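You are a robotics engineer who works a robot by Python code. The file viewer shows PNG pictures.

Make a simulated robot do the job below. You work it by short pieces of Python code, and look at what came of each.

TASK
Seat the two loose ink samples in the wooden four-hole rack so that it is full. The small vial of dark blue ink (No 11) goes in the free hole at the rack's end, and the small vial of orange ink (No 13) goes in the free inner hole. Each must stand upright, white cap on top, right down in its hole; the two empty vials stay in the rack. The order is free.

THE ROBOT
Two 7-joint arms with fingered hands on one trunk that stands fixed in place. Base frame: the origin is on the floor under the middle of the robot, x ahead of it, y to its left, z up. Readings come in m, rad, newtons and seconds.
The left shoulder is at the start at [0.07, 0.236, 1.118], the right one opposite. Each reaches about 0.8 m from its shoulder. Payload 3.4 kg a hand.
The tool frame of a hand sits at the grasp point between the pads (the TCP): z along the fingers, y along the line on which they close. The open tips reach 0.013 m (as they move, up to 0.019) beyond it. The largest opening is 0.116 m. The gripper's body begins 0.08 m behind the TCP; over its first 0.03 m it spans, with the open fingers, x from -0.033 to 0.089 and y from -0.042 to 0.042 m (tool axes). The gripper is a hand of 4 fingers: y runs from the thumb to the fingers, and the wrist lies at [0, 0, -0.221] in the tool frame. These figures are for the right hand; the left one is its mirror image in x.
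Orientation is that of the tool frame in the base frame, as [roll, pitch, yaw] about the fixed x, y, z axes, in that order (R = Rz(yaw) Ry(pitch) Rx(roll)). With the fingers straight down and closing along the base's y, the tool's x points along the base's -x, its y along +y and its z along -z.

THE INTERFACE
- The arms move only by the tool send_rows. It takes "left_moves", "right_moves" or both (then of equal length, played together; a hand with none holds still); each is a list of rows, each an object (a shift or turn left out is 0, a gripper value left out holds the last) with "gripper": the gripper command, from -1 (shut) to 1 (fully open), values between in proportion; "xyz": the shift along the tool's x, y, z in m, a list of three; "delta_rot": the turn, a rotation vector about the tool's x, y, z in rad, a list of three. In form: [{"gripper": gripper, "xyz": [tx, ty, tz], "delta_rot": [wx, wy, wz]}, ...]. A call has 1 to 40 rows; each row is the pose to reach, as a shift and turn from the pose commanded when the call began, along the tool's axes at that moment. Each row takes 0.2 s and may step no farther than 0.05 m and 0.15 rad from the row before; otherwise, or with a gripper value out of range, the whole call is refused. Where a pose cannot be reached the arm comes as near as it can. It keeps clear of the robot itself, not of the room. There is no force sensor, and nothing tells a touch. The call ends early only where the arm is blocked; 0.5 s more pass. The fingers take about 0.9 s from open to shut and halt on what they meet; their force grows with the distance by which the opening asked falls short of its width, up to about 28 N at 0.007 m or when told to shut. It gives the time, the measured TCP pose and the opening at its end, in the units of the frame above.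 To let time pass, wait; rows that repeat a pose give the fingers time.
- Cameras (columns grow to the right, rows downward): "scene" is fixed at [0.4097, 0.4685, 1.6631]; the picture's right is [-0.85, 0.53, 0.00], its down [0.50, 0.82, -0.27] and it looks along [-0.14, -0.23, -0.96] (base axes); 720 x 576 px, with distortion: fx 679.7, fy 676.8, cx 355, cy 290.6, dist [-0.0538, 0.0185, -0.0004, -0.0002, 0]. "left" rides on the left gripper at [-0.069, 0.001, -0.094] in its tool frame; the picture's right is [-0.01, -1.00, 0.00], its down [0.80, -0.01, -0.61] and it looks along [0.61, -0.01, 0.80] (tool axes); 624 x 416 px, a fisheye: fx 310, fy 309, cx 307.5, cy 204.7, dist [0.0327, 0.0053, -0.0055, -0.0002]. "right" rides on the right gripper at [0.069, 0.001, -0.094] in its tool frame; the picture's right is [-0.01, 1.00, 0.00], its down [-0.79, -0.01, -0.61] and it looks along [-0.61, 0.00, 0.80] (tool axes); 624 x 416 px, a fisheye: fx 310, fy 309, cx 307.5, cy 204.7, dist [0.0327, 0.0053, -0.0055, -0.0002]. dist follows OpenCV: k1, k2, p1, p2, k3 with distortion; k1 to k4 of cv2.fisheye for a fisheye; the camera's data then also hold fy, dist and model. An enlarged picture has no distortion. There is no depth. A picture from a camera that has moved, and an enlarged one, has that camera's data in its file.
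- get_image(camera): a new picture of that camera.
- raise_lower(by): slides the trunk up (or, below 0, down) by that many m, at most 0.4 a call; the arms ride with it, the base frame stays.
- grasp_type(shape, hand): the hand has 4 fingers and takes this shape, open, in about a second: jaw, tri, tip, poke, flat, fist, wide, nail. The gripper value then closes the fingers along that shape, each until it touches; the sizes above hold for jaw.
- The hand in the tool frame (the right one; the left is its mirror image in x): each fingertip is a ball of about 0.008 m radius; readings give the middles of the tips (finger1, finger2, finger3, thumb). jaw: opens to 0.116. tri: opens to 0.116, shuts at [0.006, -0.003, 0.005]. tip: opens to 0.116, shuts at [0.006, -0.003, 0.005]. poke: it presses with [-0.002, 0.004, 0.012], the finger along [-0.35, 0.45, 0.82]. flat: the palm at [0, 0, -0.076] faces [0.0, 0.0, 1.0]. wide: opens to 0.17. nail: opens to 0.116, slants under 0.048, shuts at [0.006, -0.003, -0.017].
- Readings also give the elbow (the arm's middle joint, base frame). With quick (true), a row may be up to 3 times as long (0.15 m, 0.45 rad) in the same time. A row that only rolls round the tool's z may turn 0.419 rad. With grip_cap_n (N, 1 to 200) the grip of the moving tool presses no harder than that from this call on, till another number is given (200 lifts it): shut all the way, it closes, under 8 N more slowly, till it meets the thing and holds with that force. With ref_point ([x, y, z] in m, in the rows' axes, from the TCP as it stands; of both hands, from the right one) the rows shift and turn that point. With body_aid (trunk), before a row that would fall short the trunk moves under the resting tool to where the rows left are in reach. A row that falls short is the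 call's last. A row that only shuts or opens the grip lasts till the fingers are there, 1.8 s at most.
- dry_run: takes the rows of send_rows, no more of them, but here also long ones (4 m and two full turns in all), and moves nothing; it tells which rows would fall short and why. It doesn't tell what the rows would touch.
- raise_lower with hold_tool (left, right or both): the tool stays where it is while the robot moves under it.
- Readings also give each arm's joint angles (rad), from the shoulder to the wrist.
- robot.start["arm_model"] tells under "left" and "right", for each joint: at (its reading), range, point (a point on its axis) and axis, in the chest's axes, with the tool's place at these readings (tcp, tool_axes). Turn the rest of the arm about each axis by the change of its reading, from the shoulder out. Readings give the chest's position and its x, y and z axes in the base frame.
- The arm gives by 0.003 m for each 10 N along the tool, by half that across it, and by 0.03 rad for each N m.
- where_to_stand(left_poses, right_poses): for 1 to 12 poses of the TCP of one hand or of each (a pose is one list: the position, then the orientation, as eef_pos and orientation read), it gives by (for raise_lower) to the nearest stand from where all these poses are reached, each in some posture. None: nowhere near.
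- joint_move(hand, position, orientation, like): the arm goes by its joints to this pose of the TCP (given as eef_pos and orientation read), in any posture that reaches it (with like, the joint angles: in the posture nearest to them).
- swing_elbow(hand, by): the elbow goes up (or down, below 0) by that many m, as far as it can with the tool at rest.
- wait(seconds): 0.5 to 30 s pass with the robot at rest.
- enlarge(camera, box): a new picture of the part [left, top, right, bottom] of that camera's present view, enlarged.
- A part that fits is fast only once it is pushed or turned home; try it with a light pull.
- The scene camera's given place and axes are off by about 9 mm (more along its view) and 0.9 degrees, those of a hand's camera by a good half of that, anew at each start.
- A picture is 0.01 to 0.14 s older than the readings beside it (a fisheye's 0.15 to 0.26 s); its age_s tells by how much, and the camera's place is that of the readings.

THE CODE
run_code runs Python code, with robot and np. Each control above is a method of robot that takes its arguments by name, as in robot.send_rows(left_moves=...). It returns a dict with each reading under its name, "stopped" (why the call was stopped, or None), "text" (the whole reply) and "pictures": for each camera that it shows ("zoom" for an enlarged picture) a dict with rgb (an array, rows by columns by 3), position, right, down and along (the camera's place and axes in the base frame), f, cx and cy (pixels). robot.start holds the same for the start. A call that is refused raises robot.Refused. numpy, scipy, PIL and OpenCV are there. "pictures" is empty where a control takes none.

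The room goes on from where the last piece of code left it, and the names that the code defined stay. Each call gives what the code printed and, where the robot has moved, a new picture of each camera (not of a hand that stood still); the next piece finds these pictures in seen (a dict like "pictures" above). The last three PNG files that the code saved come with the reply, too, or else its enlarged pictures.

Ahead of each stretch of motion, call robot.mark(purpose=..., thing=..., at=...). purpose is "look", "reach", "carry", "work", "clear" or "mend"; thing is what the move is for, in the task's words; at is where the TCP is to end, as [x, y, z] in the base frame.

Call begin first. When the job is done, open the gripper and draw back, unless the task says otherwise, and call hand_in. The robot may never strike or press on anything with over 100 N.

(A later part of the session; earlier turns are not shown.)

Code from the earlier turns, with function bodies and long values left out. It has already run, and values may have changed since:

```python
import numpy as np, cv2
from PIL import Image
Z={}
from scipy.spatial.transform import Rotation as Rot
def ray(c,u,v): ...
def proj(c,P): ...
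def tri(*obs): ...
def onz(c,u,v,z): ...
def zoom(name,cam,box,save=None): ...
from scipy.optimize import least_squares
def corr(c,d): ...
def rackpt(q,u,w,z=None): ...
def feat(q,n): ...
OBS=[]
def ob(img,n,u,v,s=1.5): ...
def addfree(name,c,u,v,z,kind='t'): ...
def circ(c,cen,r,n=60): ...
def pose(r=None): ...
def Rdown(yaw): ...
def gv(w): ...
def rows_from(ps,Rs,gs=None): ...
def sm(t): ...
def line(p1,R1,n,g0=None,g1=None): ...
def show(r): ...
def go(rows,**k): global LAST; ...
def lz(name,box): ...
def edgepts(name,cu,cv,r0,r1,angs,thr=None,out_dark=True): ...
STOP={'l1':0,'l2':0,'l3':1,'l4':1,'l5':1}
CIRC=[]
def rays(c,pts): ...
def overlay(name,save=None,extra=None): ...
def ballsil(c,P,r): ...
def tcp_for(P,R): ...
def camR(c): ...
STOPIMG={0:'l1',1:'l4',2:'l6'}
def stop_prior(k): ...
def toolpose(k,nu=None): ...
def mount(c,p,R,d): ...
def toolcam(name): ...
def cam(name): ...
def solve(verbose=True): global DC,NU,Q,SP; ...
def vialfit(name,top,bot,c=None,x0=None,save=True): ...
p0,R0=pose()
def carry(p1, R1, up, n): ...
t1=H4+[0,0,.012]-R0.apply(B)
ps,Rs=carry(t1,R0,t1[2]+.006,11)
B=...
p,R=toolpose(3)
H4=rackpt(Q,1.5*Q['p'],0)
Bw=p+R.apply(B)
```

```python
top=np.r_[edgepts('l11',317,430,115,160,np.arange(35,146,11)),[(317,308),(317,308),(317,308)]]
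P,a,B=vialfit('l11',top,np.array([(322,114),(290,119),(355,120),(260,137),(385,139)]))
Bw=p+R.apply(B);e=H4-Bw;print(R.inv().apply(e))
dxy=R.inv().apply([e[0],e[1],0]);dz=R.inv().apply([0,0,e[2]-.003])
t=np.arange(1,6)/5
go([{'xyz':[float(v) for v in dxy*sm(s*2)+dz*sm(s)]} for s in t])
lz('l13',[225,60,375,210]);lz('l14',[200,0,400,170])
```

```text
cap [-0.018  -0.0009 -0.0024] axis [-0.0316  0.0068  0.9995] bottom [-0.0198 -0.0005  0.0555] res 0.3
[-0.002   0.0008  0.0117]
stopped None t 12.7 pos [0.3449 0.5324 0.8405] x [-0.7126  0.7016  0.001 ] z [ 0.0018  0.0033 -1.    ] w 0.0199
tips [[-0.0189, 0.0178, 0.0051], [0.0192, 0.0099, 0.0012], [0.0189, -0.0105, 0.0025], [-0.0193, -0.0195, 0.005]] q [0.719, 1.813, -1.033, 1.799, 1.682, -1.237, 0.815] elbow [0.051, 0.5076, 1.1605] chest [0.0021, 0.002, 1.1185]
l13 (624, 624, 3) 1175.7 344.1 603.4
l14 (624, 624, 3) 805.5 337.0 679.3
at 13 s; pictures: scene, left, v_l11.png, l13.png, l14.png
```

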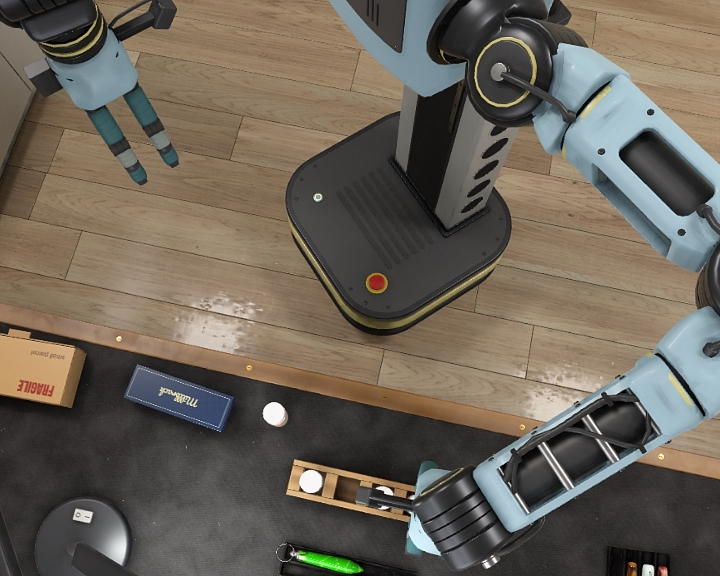

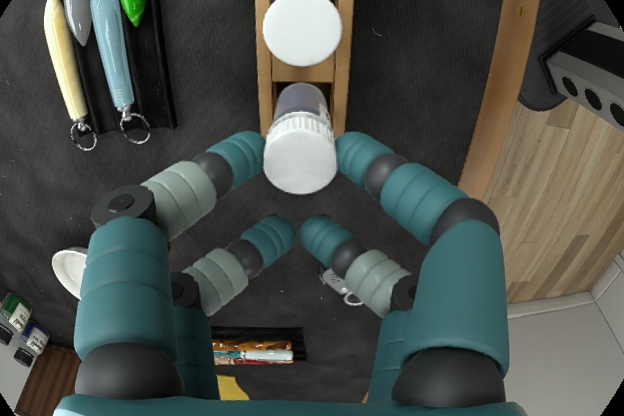

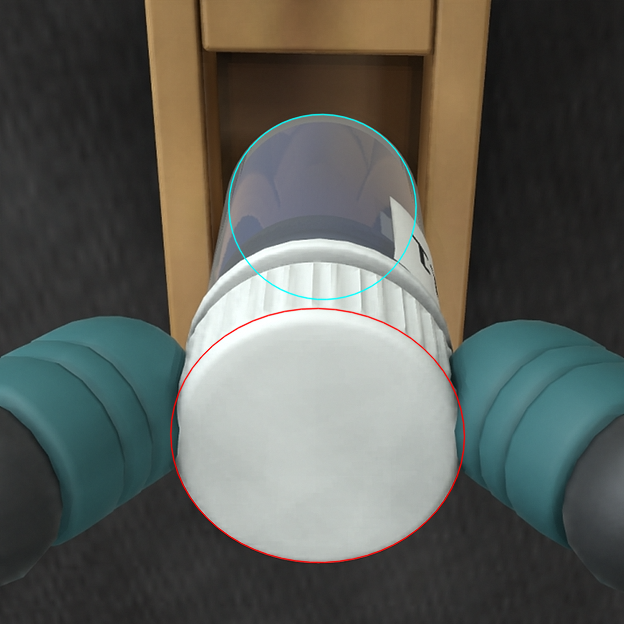

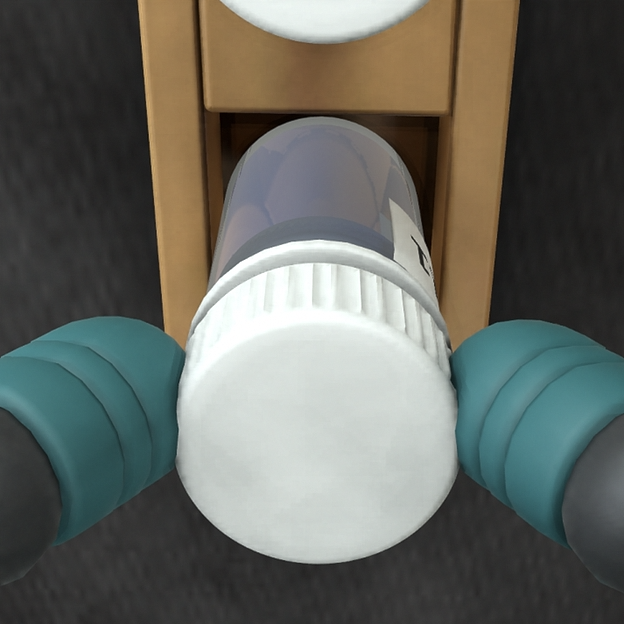

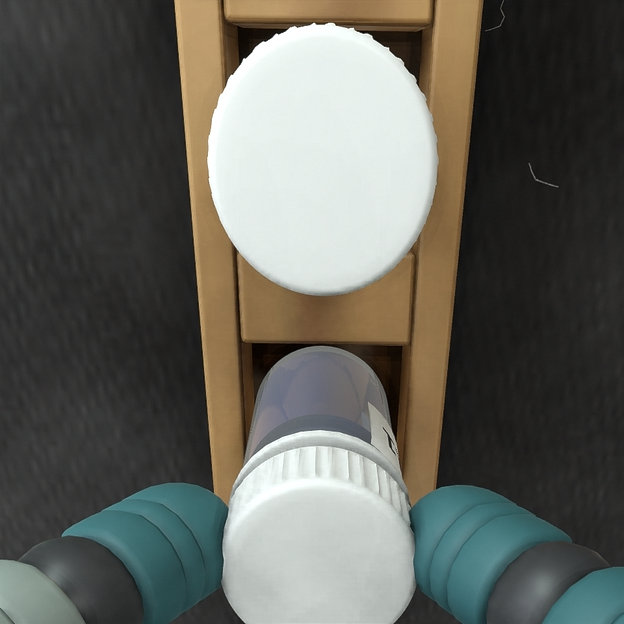

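```python
CIRC[-1]=('l12',('cap',12),'rc',edgepts('l12',313,120,85,135,[0,45,70,90,110,135,180]),.0006)
STOP['l13']=STOP['l14']=4;STOPIMG[4]='l13'
ob('l13',('h',4,-1,-1),205,110,2);ob('l13',('h',4,-1,1),451,116,2)
ob('l14',('h',3,1,-1),237,251,2);ob('l14',('h',3,1,1),415,253,2);ob('l14',('t','lc'),540,178,3);ob('l14',('h',3,-1,-1),224,22,2);ob('l14',('h',3,-1,1),433,27,2)
CIRC.append(('l14',('cap',12),'rc',edgepts('l14',323,160,95,150,[0,20,70,90,110,160,180]),.0006))
solve()
top=np.r_[edgepts('l13',317,430,115,160,np.arange(35,146,11)),[(317,308),(317,308),(317,308)]]
P,a,B=vialfit('l13',top,np.array([(322,116),(290,121),(355,122),(260,139),(385,141)]),save=False)
p,R=toolpose(4);H4=rackpt(Q,1.5*Q['p'],0);Bw=p+R.apply(B);Pw=p+R.apply(P)
print('foot->hole',R.inv().apply(H4-Bw),'cap->hole',R.inv().apply(H4-Pw),'cap above seated',Pw[2]-Q['zc2'])
```

```text
{'cx': (0.4045, 0.0007), 'cy': (0.4733, 0.0007), 'yaw': (2.3639, 0.0035), 'zr': (0.789, 0.0016), 'L': (0.0947, 0.0004), 'Wo': (0.0219, 0.0002), 'Wi': (0.0148, 0.0001), 'p': (0.0437, 0.0002), 'h': (0.0145, 0.0001), 'zt': (0.764, 0.0018), 'zc': (0.8217, 0.0016), 'zc2': (0.8288, 0.0017), 'rc': (0.0134, 0.0002), 'rb': (0.0121, 0.0004), 'x13': (0.4473, 0.0009), 'y13': (0.3331, 0.001), 'x11': (0.2771, 0.0008), 'y11': (0.5291, 0.0007), 'x14': (0.4512, 0.0008), 'y14': (0.4271, 0.0008), 'x12': (0.3893, 0.0007), 'y12': (0.4886, 0.0007)} rt 0.007663260971866436
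{'s': array([-0.0012, -0.0039, -0.0003,  0.009 , -0.001 ,  0.0108]), 'l': array([ 0.0034, -0.0002, -0.0036,  0.0016,  0.0042, -0.005 ]), 'r': array([-0.0008, -0.0001, -0.0006, -0.0003, -0.0006,  0.0013])}
[[ 0.0002 -0.0001 -0.     -0.0002 -0.0003 -0.0004]
 [-0.0002  0.0006 -0.0007  0.0001  0.0007 -0.0004]
 [ 0.0006  0.0001  0.0013 -0.0002 -0.0005 -0.    ]
 [-0.001  -0.0004 -0.0002  0.0001  0.0001  0.0004]
 [ 0.0004 -0.0001 -0.0002 -0.     -0.0002 -0.0003]]
rms 0.5882804347664993
circ/ball max 5.5
hole 1 [0.4512 0.4273 0.789 ]
hole 2 [0.4201 0.458  0.789 ]
hole 3 [0.3889 0.4887 0.789 ]
hole 4 [0.3578 0.5193 0.789 ]
cap [-0.0179 -0.0009 -0.0023] axis [-0.0296  0.0068  0.9995] bottom [-0.0197 -0.0005  0.0553] res 0.3
foot->hole [ 0.0014 -0.0007 -0.0033] cap->hole [-0.0003 -0.0003  0.0544] cap above seated 0.014544445839185793
at 13 s; pictures: none, as the robot has not moved
```

```python
d=np.array([.0006,-.0005,.0157])
rows=[{'xyz':[float(v) for v in d*s]} for s in sm(np.arange(1,6)/5)]
go(rows)
lz('l15',[225,60,375,210])
```

```text
stopped None t 14.4 pos [0.346  0.5318 0.8268] x [-0.7126  0.7016  0.001 ] z [ 0.0018  0.0033 -1.    ] w 0.0207
tips [[-0.0189, 0.0178, 0.0051], [0.0186, 0.0142, 0.004], [0.0194, -0.0147, 0.0037], [-0.0193, -0.0195, 0.005]] q [0.7, 1.794, -1.056, 1.791, 1.665, -1.197, 0.82] elbow [0.0589, 0.5073, 1.1562] chest [0.0021, 0.0019, 1.1185]
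l15 (624, 624, 3) 1175.7 344.1 603.4
at 14 s; pictures: scene, left, l15.png
```

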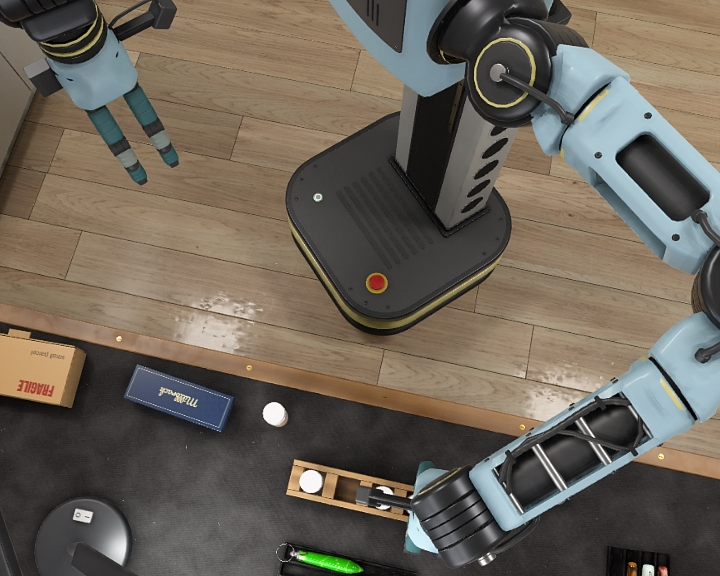

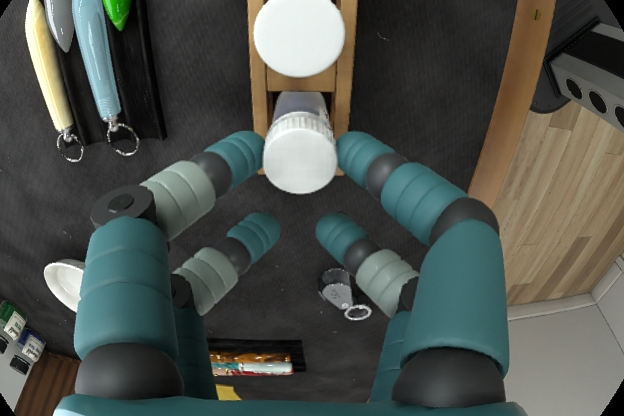

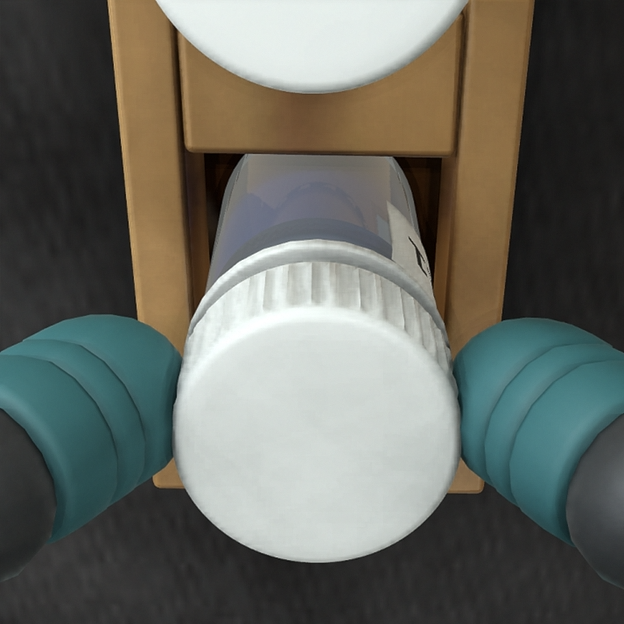

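```python
p0,R0=pose()
robot.mark(purpose='clear',thing='small vial of dark blue ink (No 11)',at=[float(p0[0]),float(p0[1]),float(p0[2]+.04)])
up=R0.inv().apply([0,0,.04])
rows=[{'gripper':gv(.032)},{'gripper':gv(.042)},{'gripper':gv(.042)}]+[{'xyz':[float(v) for v in up*s],'gripper':gv(.042)} for s in sm(np.arange(1,5)/4)]
go(rows)
lz('l16',[200,0,400,170])
STOP['l16']=5;STOPIMG[5]='l16'
RT=Rdown(Q['yaw'])*Rot.from_rotvec([0,-np.radians(30),0])
PIN2=np.array([.0191,0,.0047])
g13=np.array([Q['x13'],Q['y13'],Q['zc']-.0062])-RT.apply(PIN2);h13=g13+[0,0,.028];print(g13,h13)
def arc(p1,R1,n,bump):
    p0,R0=pose();t=np.arange(1,n+1)/n;s=sm(t);rv=(R0.inv()*R1).as_rotvec()
    return [p0+(p1-p0)*a+np.array([0,0,bump*np.sin(np.pi*b)**2]) for a,b in zip(s,t)],[R0*Rot.from_rotvec(rv*a) for a in s]
ps,Rs=arc(h13,RT,11,.022);print(np.array(ps))
H2=rackpt(Q,-.5*Q['p'],0);s2_=np.r_[H2[:2],Q['zc2']-.0062]-RT.apply(PIN2)
print(robot.dry_run(left_moves=rows_from(ps+[g13,g13+[0,0,.08],s2_+[0,0,.07],s2_],Rs+[RT]*4))['text'])
```

```text
stopped None t 17.3 pos [0.3448 0.531  0.8648] x [-0.7126  0.7016  0.001 ] z [ 0.0018  0.0033 -1.    ] w 0.0406
tips [[-0.0188, 0.029, 0.0047], [0.0187, 0.0289, 0.0051], [0.0192, -0.0292, 0.0055], [-0.0185, -0.0288, 0.0049]] q [0.737, 1.838, -0.99, 1.813, 1.707, -1.293, 0.812] elbow [0.0468, 0.5065, 1.1662] chest [0.0021, 0.0019, 1.1185]
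l16 (624, 624, 3) 805.5 337.0 679.3
[0.4574 0.3231 0.8292] [0.4574 0.3231 0.8572]
[[0.3474 0.5262 0.8664]
 [0.3546 0.5129 0.8706]
 [0.3654 0.493  0.876 ]
 [0.3786 0.4685 0.8807]
 [0.3935 0.4412 0.8831]
 [0.4088 0.4129 0.882 ]
 [0.4236 0.3856 0.8777]
 [0.4369 0.3611 0.8711]
 [0.4476 0.3412 0.8643]
 [0.4548 0.328  0.8591]
 [0.4574 0.3231 0.8572]]
every row is in reach
left fingertips at the last pose, as now bent (base frame): [[0.464, 0.457, 0.842], [0.44, 0.48, 0.823], [0.4, 0.439, 0.823], [0.423, 0.416, 0.842]]
at 17 s; pictures: scene, left, l16.png
```

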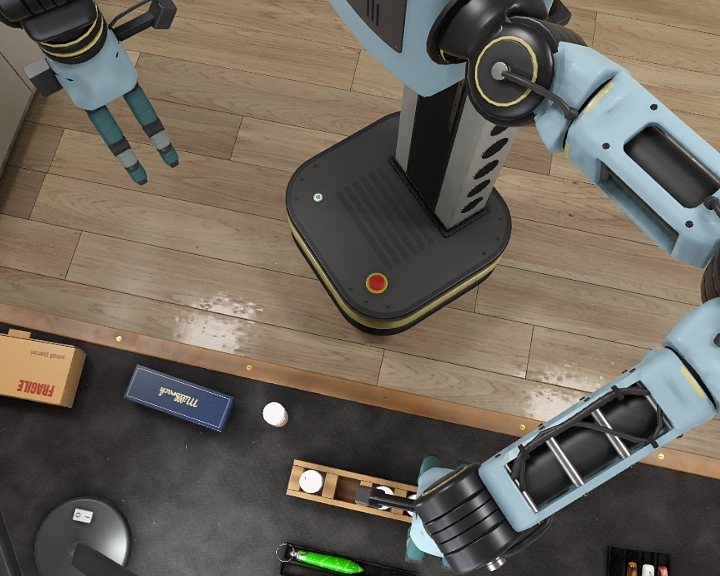

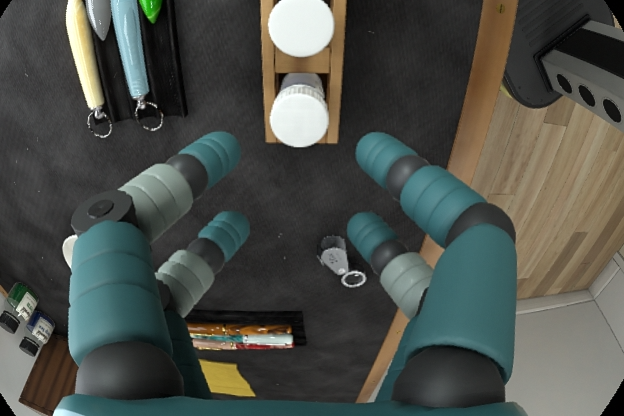

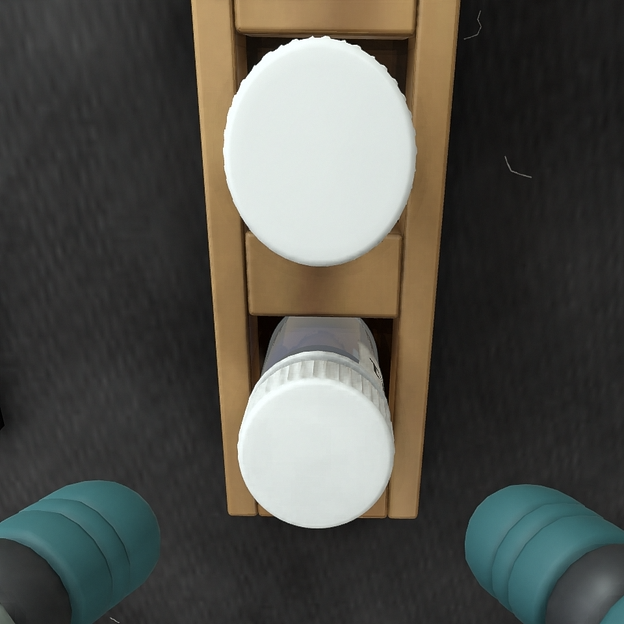

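```python
robot.mark(purpose='reach',thing='small vial of orange ink (No 13)',at=[float(a) for a in g13])
go(rows_from(ps,Rs))
lz('l17',[235,150,375,290]);lz('l18',[100,120,420,416]);zoom('rC','right',[500,70,624,180])
for n in('l17','l18'):STOP[n]=6
STOPIMG[6]='l17'
for n,u,v in [(('h',4,-1,-1),249,314),(('h',4,-1,1),398,318),(('h',3,1,-1),245,231),(('h',3,1,1),402,234),(('h',3,-1,-1),235,33),(('h',3,-1,1),415,37),(('o',1,-1),227,516),(('o',1,1),418,519)]:ob('l16',n,u,v,2)
ob('l16',('t','lc'),515,169,3)
solve(False);overlay('l17');overlay('l18')
```

```text
stopped None t 19.9 pos [0.4592 0.3242 0.8584] x [-0.6206  0.6073 -0.496 ] z [ 0.3549 -0.3465 -0.8683] w 0.0406
tips [[-0.0188, 0.029, 0.0047], [0.0187, 0.0289, 0.0051], [0.0192, -0.0292, 0.0055], [-0.0185, -0.0288, 0.0049]] q [0.745, 1.569, -0.96, 2.028, 1.667, -0.887, 1.18] elbow [0.098, 0.5093, 1.1157] chest [0.0024, 0.0016, 1.1185]
l17 (624, 624, 3) 1328.9 323.4 241.8
l18 (624, 624, 3) 451.1 423.1 169.2
rC (624, 624, 3) 635.4 -448.2 569.5
at 20 s; pictures: scene, left, rC.png, o_l17.png, o_l18.png
```

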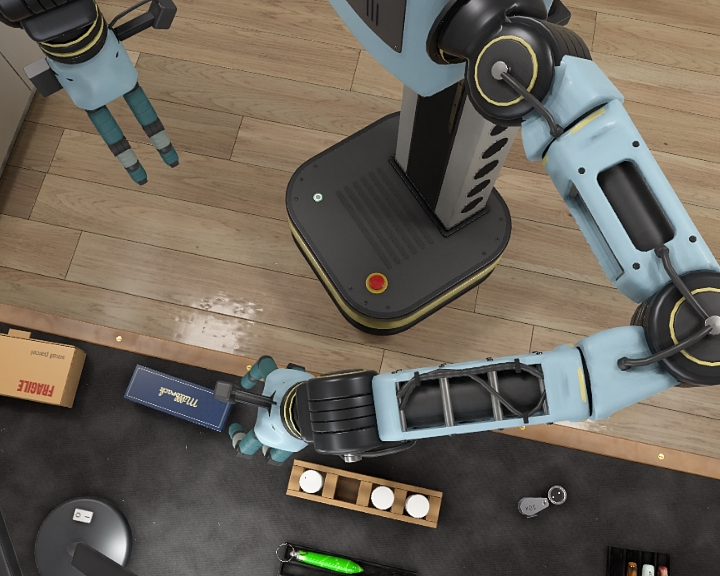

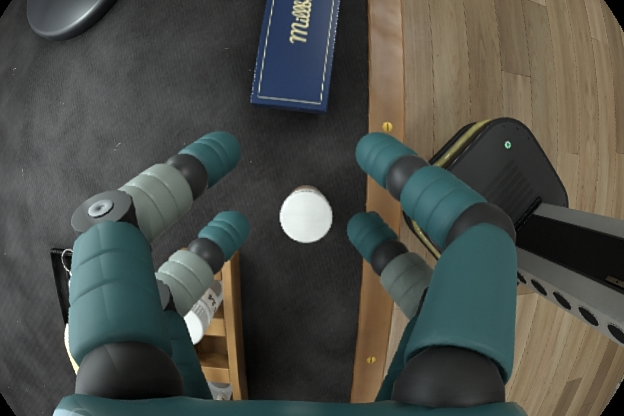

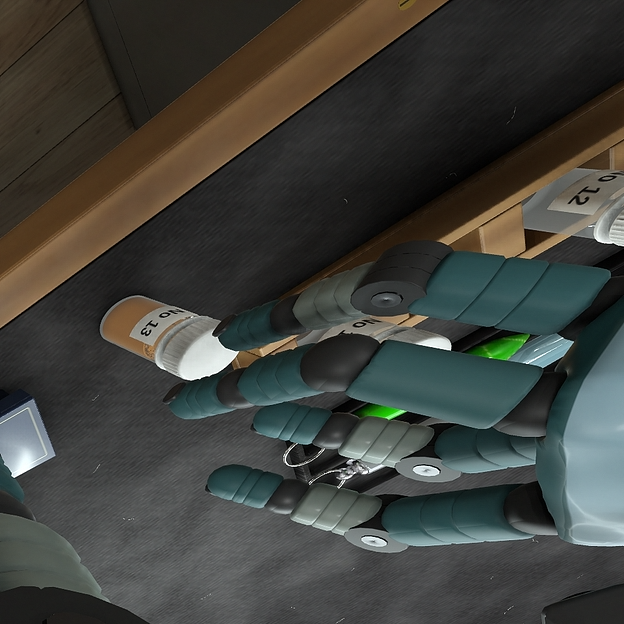

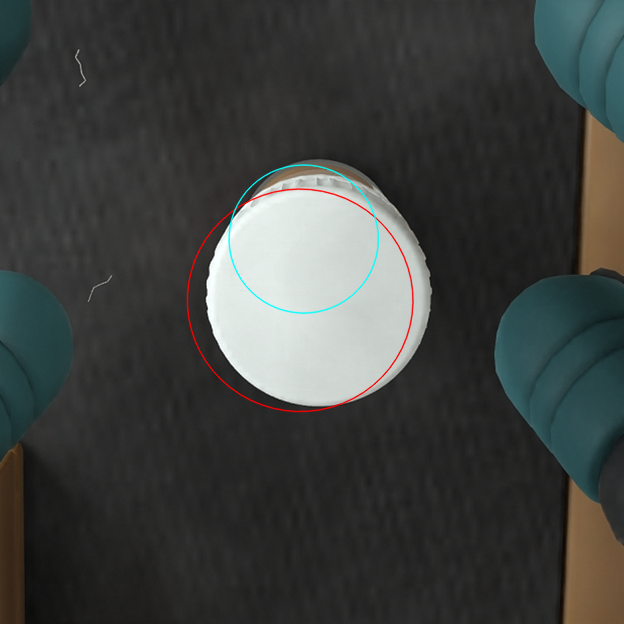

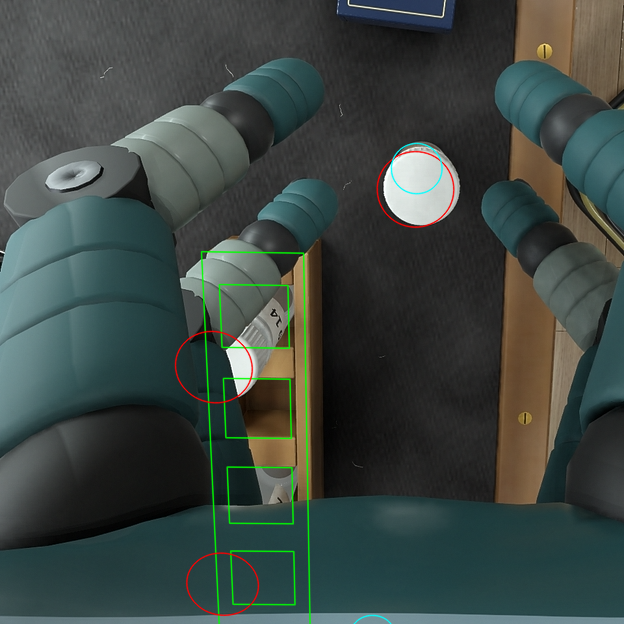

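```python
CIRC.append(('l17',('cap',13),'rc',np.r_[edgepts('l17',318,297,95,125,np.arange(20,161,20)),[(318,189)]],.0003))
CIRC.append(('l17',('bot',13),'rb',np.array([(320,159),(295,163),(345,163)]),.0005))
ob('l18',('f','sc2'),525,418,1.5)
addfree('sc5',Z['s1'],0,18,.765,'f');ob('s1',('f','sc5'),0,18,2);ob('l18',('f','sc5'),544,51,1.5);ob('s0',('f','sc5'),249,367.5,.7)
ob('l18',('t','lb'),357,466,3)
solve()
p,R=toolpose(6);c=R.inv().apply(feat(Q,('cap',13))-p);print('cap in tool',c)
d13=R.inv().apply(feat(Q,('cap',13))-[0,0,.0062]-p)-PIN2;print('move tool',d13,'base',R.apply(d13))
overlay('l17');overlay('l18')
```

```text
{'cx': (0.4039, 0.0005), 'cy': (0.4728, 0.0006), 'yaw': (2.3598, 0.0028), 'zr': (0.7893, 0.0016), 'L': (0.0946, 0.0003), 'Wo': (0.0219, 0.0002), 'Wi': (0.0148, 0.0001), 'p': (0.0437, 0.0002), 'h': (0.0145, 0.0001), 'zt': (0.7648, 0.0017), 'zc': (0.822, 0.0016), 'zc2': (0.8291, 0.0016), 'rc': (0.0133, 0.0001), 'rb': (0.0123, 0.0003), 'x13': (0.4464, 0.0006), 'y13': (0.332, 0.0006), 'x11': (0.2767, 0.0007), 'y11': (0.5291, 0.0007), 'x14': (0.4505, 0.0006), 'y14': (0.4263, 0.0007), 'x12': (0.3888, 0.0006), 'y12': (0.4882, 0.0006)} rt 0.007667841454685698
{'s': array([-0.0012, -0.0042, -0.0002,  0.0097,  0.0004,  0.0146]), 'l': array([ 0.0036, -0.0004, -0.0035,  0.0004,  0.0024, -0.0016]), 'r': array([-0.0019, -0.0009, -0.0008,  0.0018, -0.0003,  0.0037])}
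[[-0.0001 -0.0001  0.     -0.0002  0.0001 -0.0003]
 [-0.0004  0.0006 -0.0006  0.0002  0.0007 -0.0005]
 [ 0.0004  0.0001  0.0015 -0.0002 -0.0006 -0.0001]
 [-0.0013 -0.0008 -0.0001  0.0003  0.0001  0.0004]
 [ 0.0001 -0.0005  0.      0.0002 -0.0003 -0.0002]
 [ 0.0006  0.0001 -0.0005 -0.0003 -0.0001 -0.0002]
 [ 0.0005  0.0007  0.0001  0.0001 -0.0001  0.0007]]
rms 0.9797731336744571
('l18', ('t', 'lb'), 357, 466, 3) [-20.1 -39.7]
circ/ball max 5.7
hole 1 [0.4504 0.4266 0.7893]
hole 2 [0.4194 0.4574 0.7893]
hole 3 [0.3884 0.4882 0.7893]
hole 4 [0.3574 0.5189 0.7893]
cap in tool [ 0.0292 -0.0035  0.0251]
move tool [ 0.0132 -0.0035  0.0258] base [-0.0015 -0.0034 -0.029 ]
at 20 s; pictures: o_l17.png, o_l18.png
```

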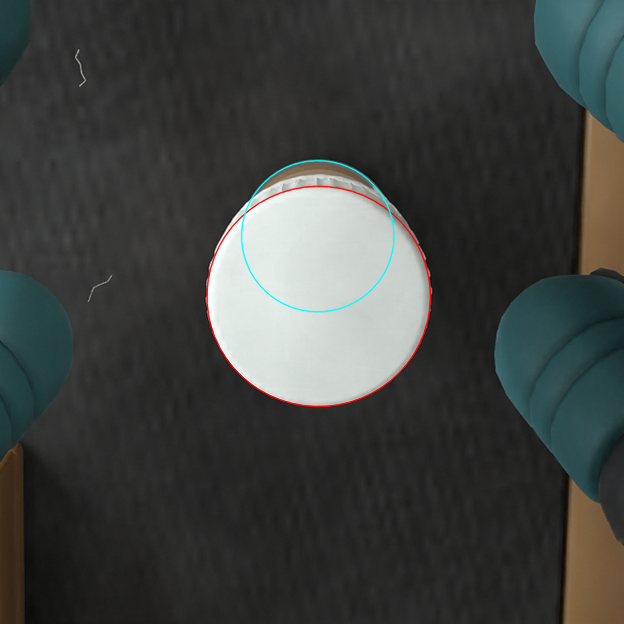

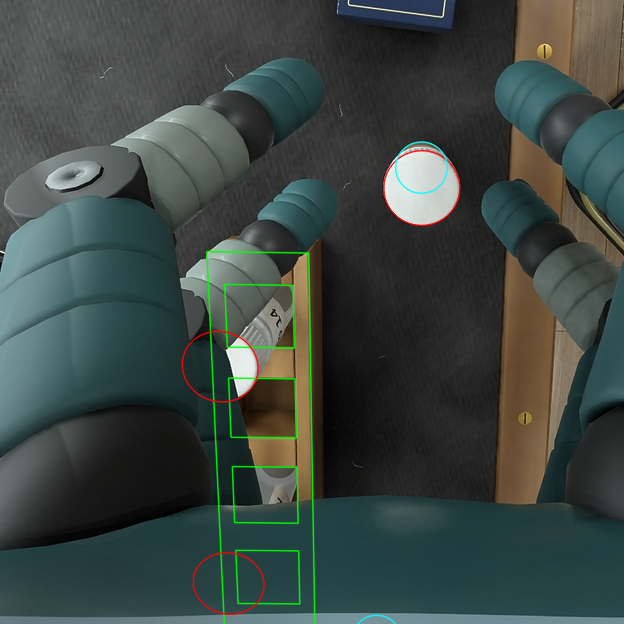

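```python
OBS[:]=[o for o in OBS if not(o[0]=='l18' and o[1]==('t','lb'))]
solve(False)
p,R=toolpose(6);d13=R.inv().apply(feat(Q,('cap',13))-[0,0,.0062]-p)-(PIN2+[0,-.0003,0]);print(d13)
db=R.apply(d13);dxy=R.inv().apply([db[0],db[1],0]);dz=R.inv().apply([0,0,db[2]])
rows=[{'xyz':[float(v) for v in dxy*sm(s*1.7)+dz*sm(s)],'gripper':gv(.042)} for s in np.arange(1,6)/5]
rows+=[{'xyz':[float(a) for a in d13],'gripper':gv(w)} for w in(.037,.028,.020,.020)]
go(rows,grip_cap_n=7)
lz('l19',[235,160,365,290]);zoom('rD','right',[515,85,585,145])
```

```text
[ 0.0132 -0.0032  0.0258]
stopped None t 23.5 pos [0.4552 0.3209 0.8295] x [-0.6199  0.6066 -0.4977] z [ 0.3562 -0.3477 -0.8673] w 0.0197
tips [[-0.0189, 0.0178, 0.005], [0.0194, 0.0199, 0.0045], [0.0192, -0.0199, 0.0048], [-0.0196, -0.0182, 0.0041]] q [0.702, 1.541, -0.995, 2.016, 1.613, -0.822, 1.187] elbow [0.1051, 0.5097, 1.1063] chest [0.0023, 0.0015, 1.1185]
l19 (624, 624, 3) 1434.0 349.0 211.9
rD (624, 624, 3) 1272.0 -999.8 807.4
at 24 s; pictures: scene, left, l19.png, rD.png
```

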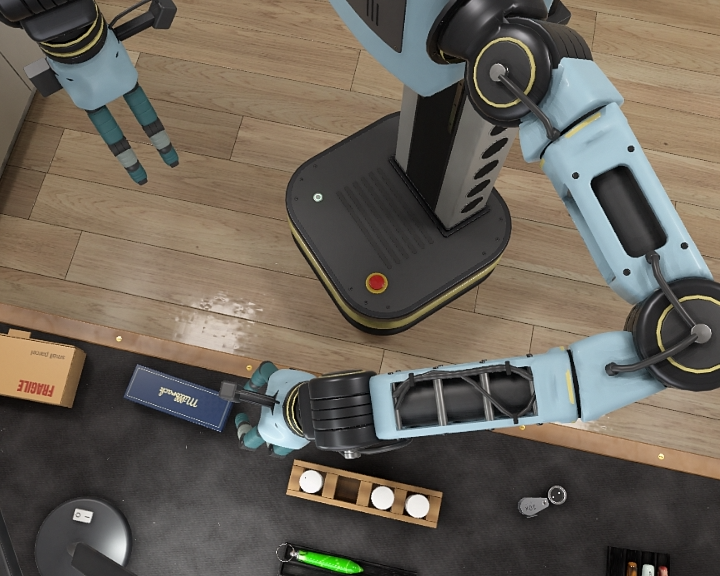

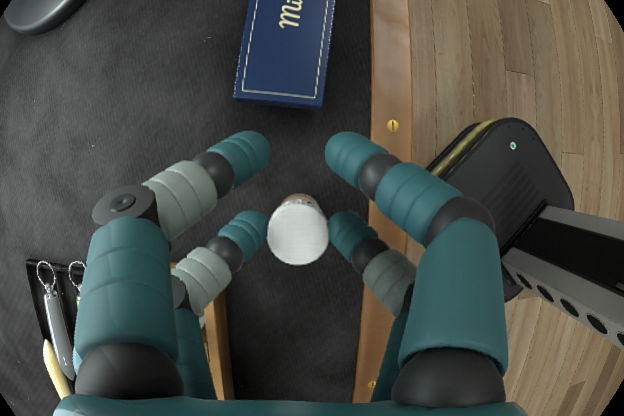

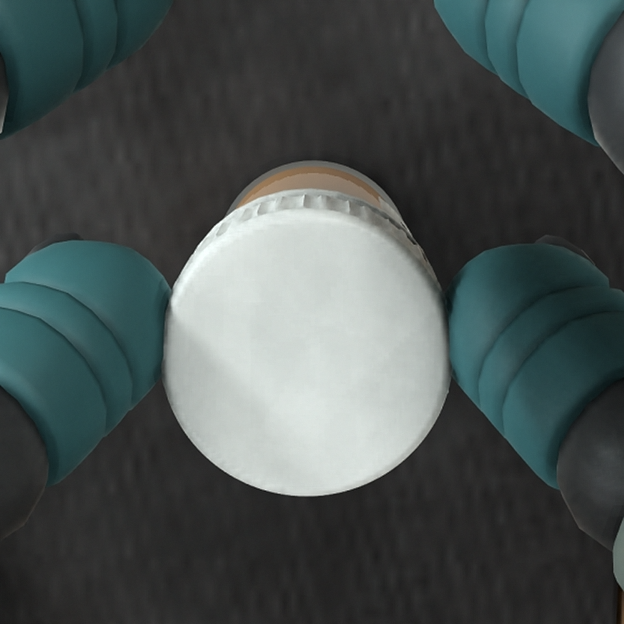

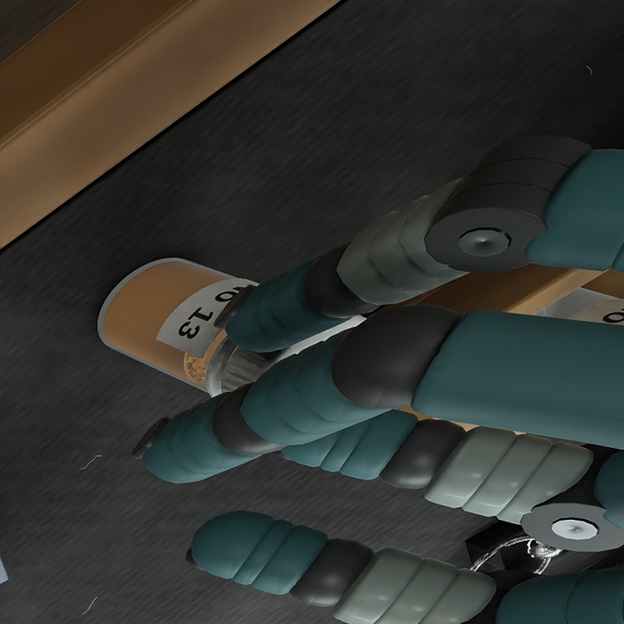

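```python
vz=pose()[1].inv().apply([0,0,-1]);print('vertical in tool',vz)
def fit13(name,cu,cv,near,bot,save=True):
    top=np.r_[edgepts(name,cu,cv,125,160,np.arange(30,151,12)),[near]*3]
    return vialfit(name,top,bot,x0=[.016,0,0,.577,0],save=save)
P,a,B=fit13('l19',306,352,(308,208),edgepts('l19',314,258,85,110,np.arange(235,306,10)))
p0,R0=pose();H2=rackpt(Q,-.5*Q['p'],0)
t2=H2+[0,0,.012]-R0.apply(B);print(t2,'foot now',p0+R0.apply(B))
n=14;t=np.arange(1,n+1)/n;up=p0[2]+.074
sxy=sm((t-.14)/.68);z=p0[2]+(up-p0[2])*sm(t/.45)+(t2[2]-up)*sm((t-.6)/.4)
ps=[np.r_[p0[:2]+(t2[:2]-p0[:2])*s+np.array([-.012,-.003])*np.sin(np.pi*s),zz] for s,zz in zip(sxy,z)]
for q_ in ps:
    f=q_+R0.apply(B);print(f,'to14 %.3f to12 %.3f'%(np.hypot(f[0]-Q['x14'],f[1]-Q['y14']),np.hypot(f[0]-Q['x12'],f[1]-Q['y12'])))
```

```text
vertical in tool [ 0.4977 -0.0005  0.8673]
cap [ 0.0171 -0.     -0.0013] axis [0.4977 0.0076 0.8673] bottom [0.0457 0.0004 0.0485] res 0.3
[0.4302 0.4463 0.8662] foot now [0.4444 0.332  0.7647]
[0.4444 0.332  0.7697] to14 0.095 to12 0.166
[0.4444 0.332  0.7823] to14 0.095 to12 0.166
[0.4424 0.3359 0.799 ] to14 0.091 to12 0.161
[0.4371 0.3457 0.8163] to14 0.082 to12 0.150
[0.4302 0.3602 0.8305] to14 0.069 to12 0.135
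[0.4235 0.3778 0.8382] to14 0.056 to12 0.116
[0.419  0.3973 0.8387] to14 0.043 to12 0.096
[0.4172 0.417  0.8387] to14 0.035 to12 0.077
[0.4176 0.4348 0.8375] to14 0.034 to12 0.061
[0.4186 0.4487 0.8313] to14 0.039 to12 0.050
[0.4193 0.4564 0.822 ] to14 0.043 to12 0.044
[0.4194 0.4574 0.8122] to14 0.044 to12 0.043
[0.4194 0.4574 0.8045] to14 0.044 to12 0.043
[0.4194 0.4574 0.8013] to14 0.044 to12 0.043
at 24 s; pictures: v_l19.png
```

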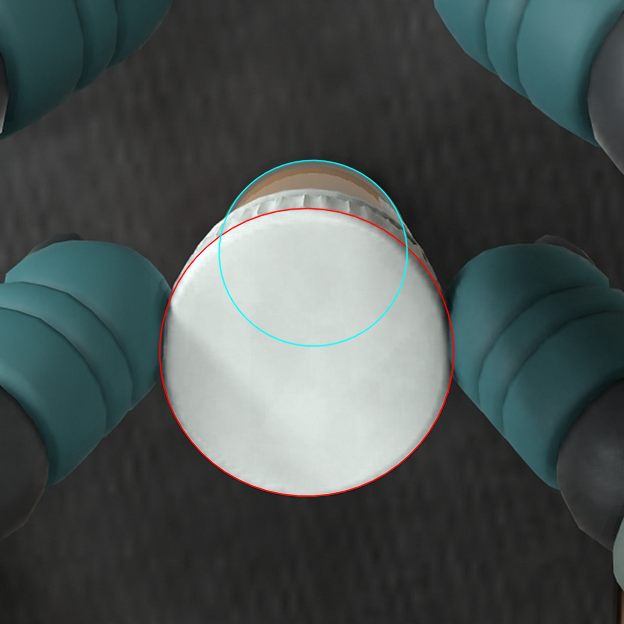

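```python
t2=t2+[-.0014,0,0]
ps=[np.r_[p0[:2]+(t2[:2]-p0[:2])*s+np.array([-.012,-.003])*np.sin(np.pi*s),zz] for s,zz in zip(sxy,z)]
robot.mark(purpose='carry',thing='small vial of orange ink (No 13)',at=[float(t2[0]),float(t2[1]),float(t2[2]-.031)])
go(rows_from(ps,[R0]*n))
lz('l20',[235,160,365,290]);lz('l21',[200,80,400,340]);zoom('rE','right',[556,60,624,150])
STOP['l19']=7;STOPIMG[7]='l19';STOP['l20']=STOP['l21']=8;STOPIMG[8]='l20'
```

```text
stopped None t 26.9 pos [0.4302 0.4464 0.865 ] x [-0.6192  0.6059 -0.4995] z [ 0.3552 -0.3512 -0.8663] w 0.02
tips [[-0.0189, 0.0178, 0.005], [0.0184, 0.0188, 0.0051], [0.0199, -0.0197, 0.0054], [-0.0196, -0.0182, 0.0041]] q [0.845, 1.766, -1.136, 1.799, 2.072, -0.906, 0.639] elbow [0.0558, 0.5067, 1.1449] chest [0.0029, 0.0021, 1.1193]
l20 (624, 624, 3) 1434.0 349.0 211.9
l21 (624, 624, 3) 674.4 330.9 297.5
rE (624, 624, 3) 886.8 -898.0 759.9
at 27 s; pictures: scene, left, l20.png, l21.png, rE.png
```

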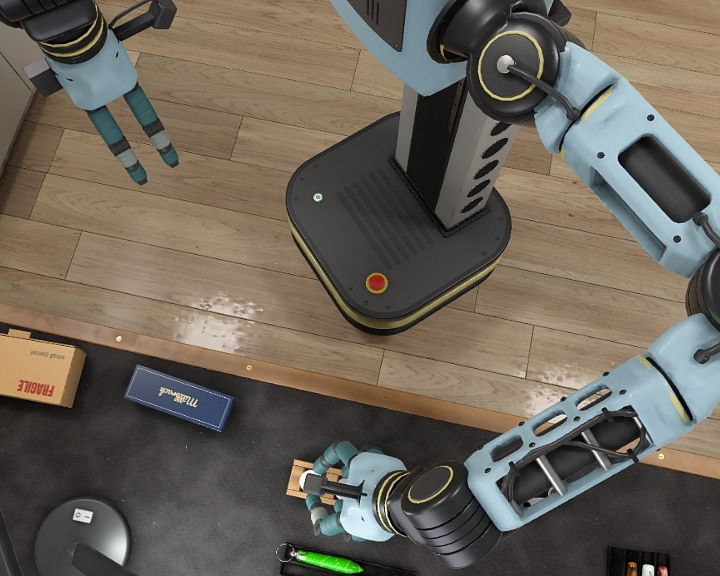

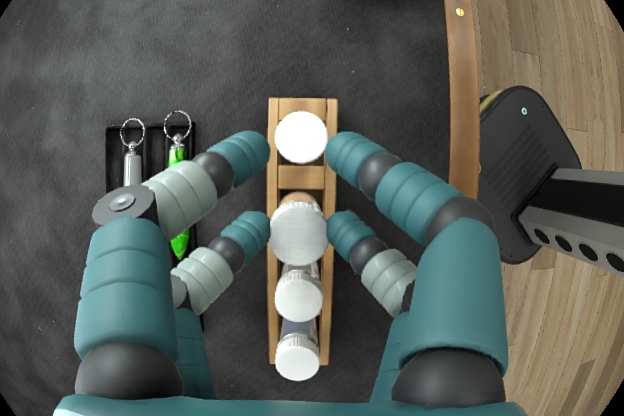

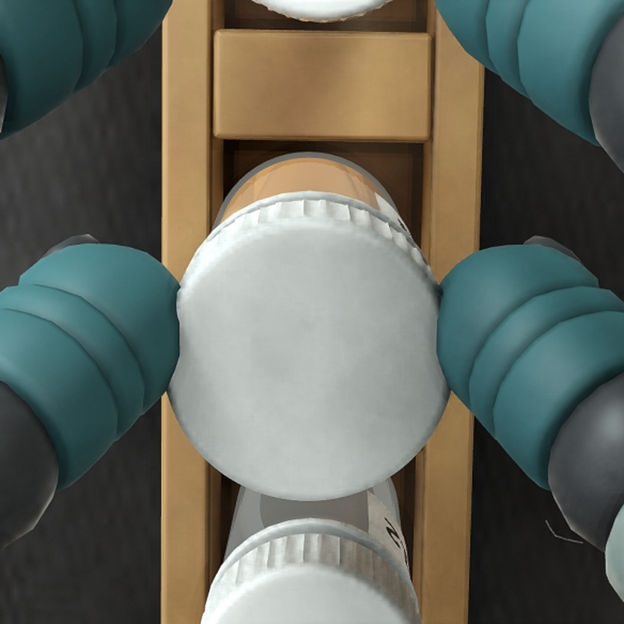

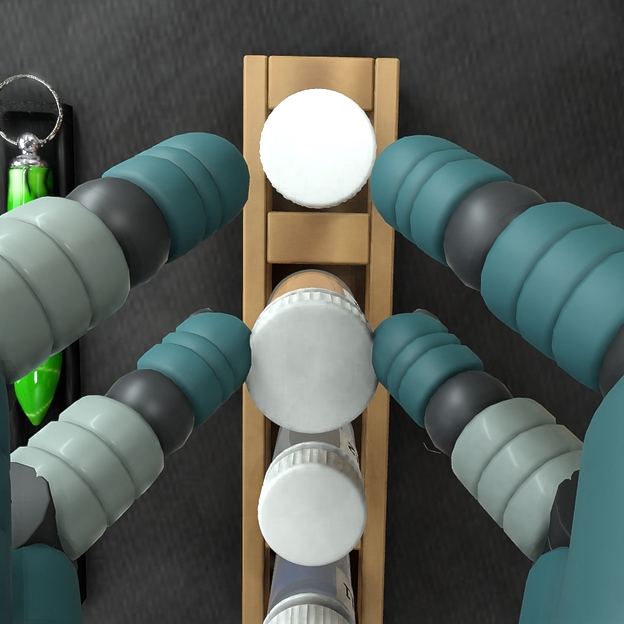

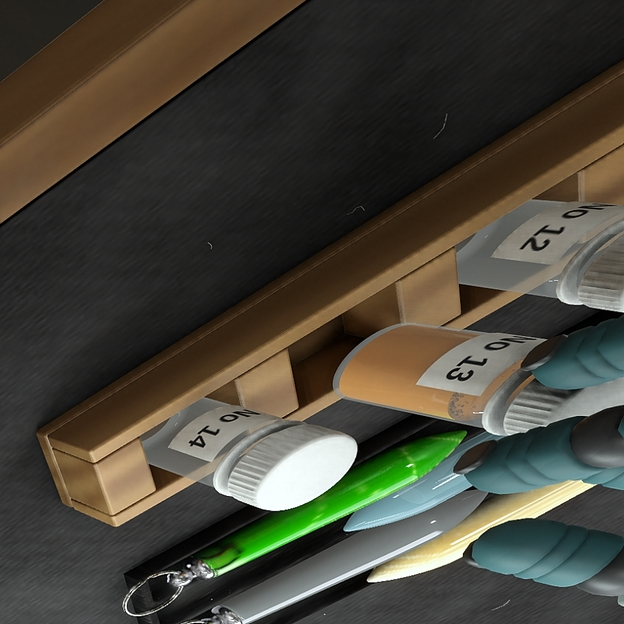

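```python
for n_,u,v in [(('h',2,-1,-1),212,138),(('h',2,-1,1),431,142),(('h',1,1,-1),214,29),(('h',1,1,1),432,32)]:ob('l20',n_,u,v,2)
for n_,u,v in [(('o',-1,-1),244,55),(('o',-1,1),399,58),(('h',1,-1,-1),268,107),(('h',1,-1,1),373,110),(('cap',14),317,148),(('cap',12),312,515)]:ob('l21',n_,u,v,1.5)
ob('l20',('t','lc'),560,534,4)
solve()
P,a,B=fit13('l20',308,358,(310,217),edgepts('l20',308,250,85,110,np.arange(235,306,10),out_dark=True))
p,R=toolpose(8);H2=rackpt(Q,-.5*Q['p'],0);Bw=p+R.apply(B);Pw=p+R.apply(P);RGi=Rdown(Q['yaw']).inv()
print('foot->hole (rack axes)',RGi.apply(H2-Bw),'cap->hole',RGi.apply(H2-Pw))
def ex(c,pl):
    pl(circ(c,Bw,Q['rb']),(255,255,0));pl(circ(c,Pw,Q['rc']),(255,0,255))
overlay('rE',extra=ex);overlay('l20',extra=lambda c,pl:pl(circ(c,np.r_[Bw[:2],Q['zr']],Q['rb']),(255,255,0)))
```

```text
{'cx': (0.4037, 0.0005), 'cy': (0.4729, 0.0005), 'yaw': (2.3594, 0.0024), 'zr': (0.7889, 0.0015), 'L': (0.0946, 0.0003), 'Wo': (0.0218, 0.0001), 'Wi': (0.0148, 0.0001), 'p': (0.0437, 0.0002), 'h': (0.0145, 0.0001), 'zt': (0.7643, 0.0016), 'zc': (0.8217, 0.0015), 'zc2': (0.8287, 0.0015), 'rc': (0.0133, 0.0001), 'rb': (0.0122, 0.0003), 'x13': (0.4461, 0.0005), 'y13': (0.3321, 0.0006), 'x11': (0.2766, 0.0007), 'y11': (0.5292, 0.0006), 'x14': (0.4504, 0.0005), 'y14': (0.4266, 0.0005), 'x12': (0.3885, 0.0005), 'y12': (0.4883, 0.0005)} rt 0.007715408433417658
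{'s': array([-0.0007, -0.0039, -0.0001,  0.0099,  0.0003,  0.0149]), 'l': array([ 0.0037, -0.0005, -0.0032, -0.0001,  0.0019, -0.002 ]), 'r': array([-0.0016, -0.0014, -0.0011,  0.0016, -0.0012,  0.0039])}
[[-0.     -0.0002  0.     -0.0001 -0.0001 -0.0002]
 [-0.0005  0.0005 -0.0007  0.0002  0.0007 -0.0004]
 [ 0.0003  0.0001  0.0015 -0.0001 -0.0006 -0.0001]
 [-0.0014 -0.0008 -0.0001  0.0003  0.0001  0.0005]
 [ 0.     -0.0005  0.      0.0002 -0.0003 -0.0001]
 [ 0.0006  0.0001 -0.0006 -0.0003 -0.0001 -0.0001]
 [ 0.0002  0.0007  0.0002 -0.0002  0.0004  0.0001]
 [-0.     -0.     -0.      0.     -0.     -0.    ]
 [ 0.0006  0.     -0.     -0.0002 -0.0002  0.0002]]
rms 0.5720359730392724
circ/ball max 5.7
hole 1 [0.4502 0.4267 0.7889]
hole 2 [0.4192 0.4575 0.7889]
hole 3 [0.3882 0.4883 0.7889]
hole 4 [0.3572 0.5191 0.7889]
cap [ 0.0185 -0.0002 -0.0005] axis [0.4678 0.0225 0.8835] bottom [0.0454 0.0011 0.0502] res 3.2
foot->hole (rack axes) [ 0.0016 -0.0014  0.0104] cap->hole [-0.0004 -0.0002  0.0678]
at 27 s; pictures: v_l20.png, o_rE.png, o_l20.png
```

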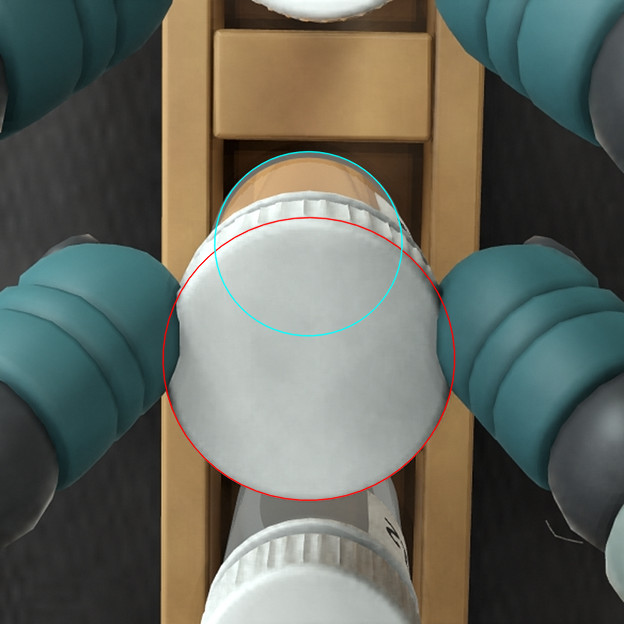

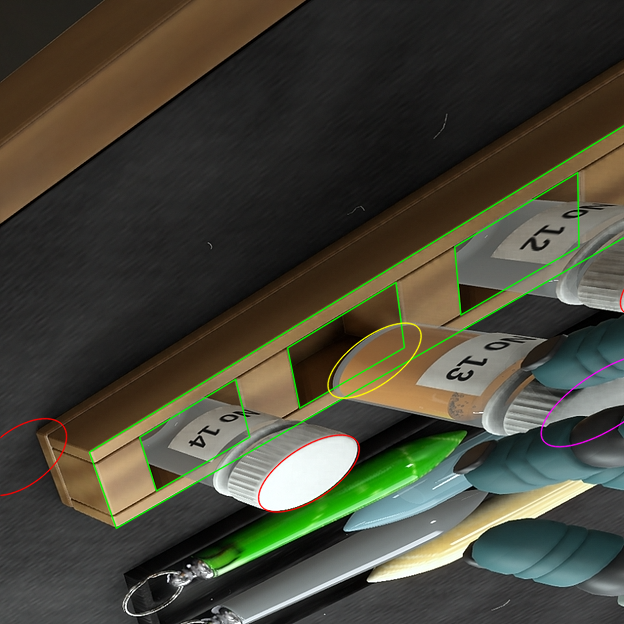

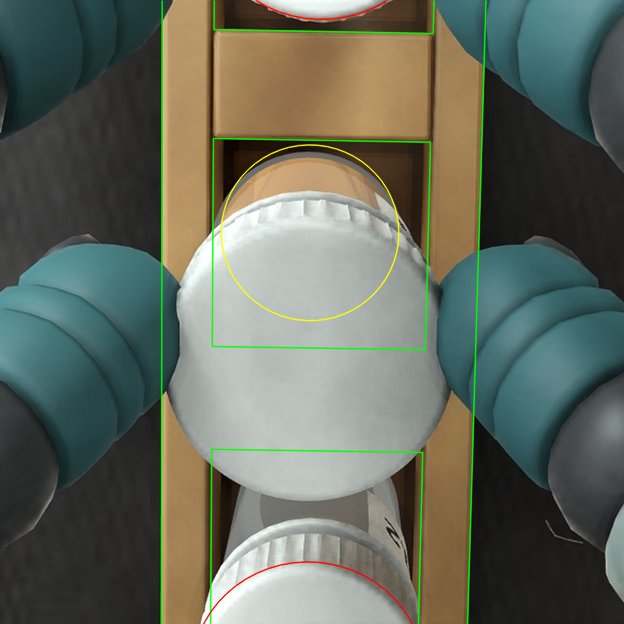

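```python
RGk=Rdown(Q['yaw'])
dxy=R.inv().apply(RGk.apply([.0015,-.0013,0]));dz=R.inv().apply([0,0,-.0138])
go([{'xyz':[float(v) for v in dxy*sm(s*2)+dz*sm(s)]} for s in np.arange(1,6)/5])
lz('l22',[235,160,365,290]);lz('l23',[200,80,400,340]);zoom('rF','right',[556,60,624,150])
STOP['l22']=STOP['l23']=9;STOPIMG[9]='l22'
```

```text
stopped None t 28.3 pos [0.4288 0.4462 0.853 ] x [-0.6192  0.6059 -0.4995] z [ 0.3574 -0.3489 -0.8663] w 0.02
tips [[-0.0189, 0.0178, 0.005], [0.0184, 0.0188, 0.0051], [0.0193, -0.0177, 0.0049], [-0.0196, -0.0182, 0.0041]] q [0.829, 1.758, -1.159, 1.792, 2.073, -0.871, 0.62] elbow [0.0566, 0.5098, 1.1448] chest [0.003, 0.0021, 1.1193]
l22 (624, 624, 3) 1434.0 349.0 211.9
l23 (624, 624, 3) 674.4 330.9 297.5
rF (624, 624, 3) 886.8 -898.0 759.9
at 28 s; pictures: scene, left, l22.png, l23.png, rF.png
```

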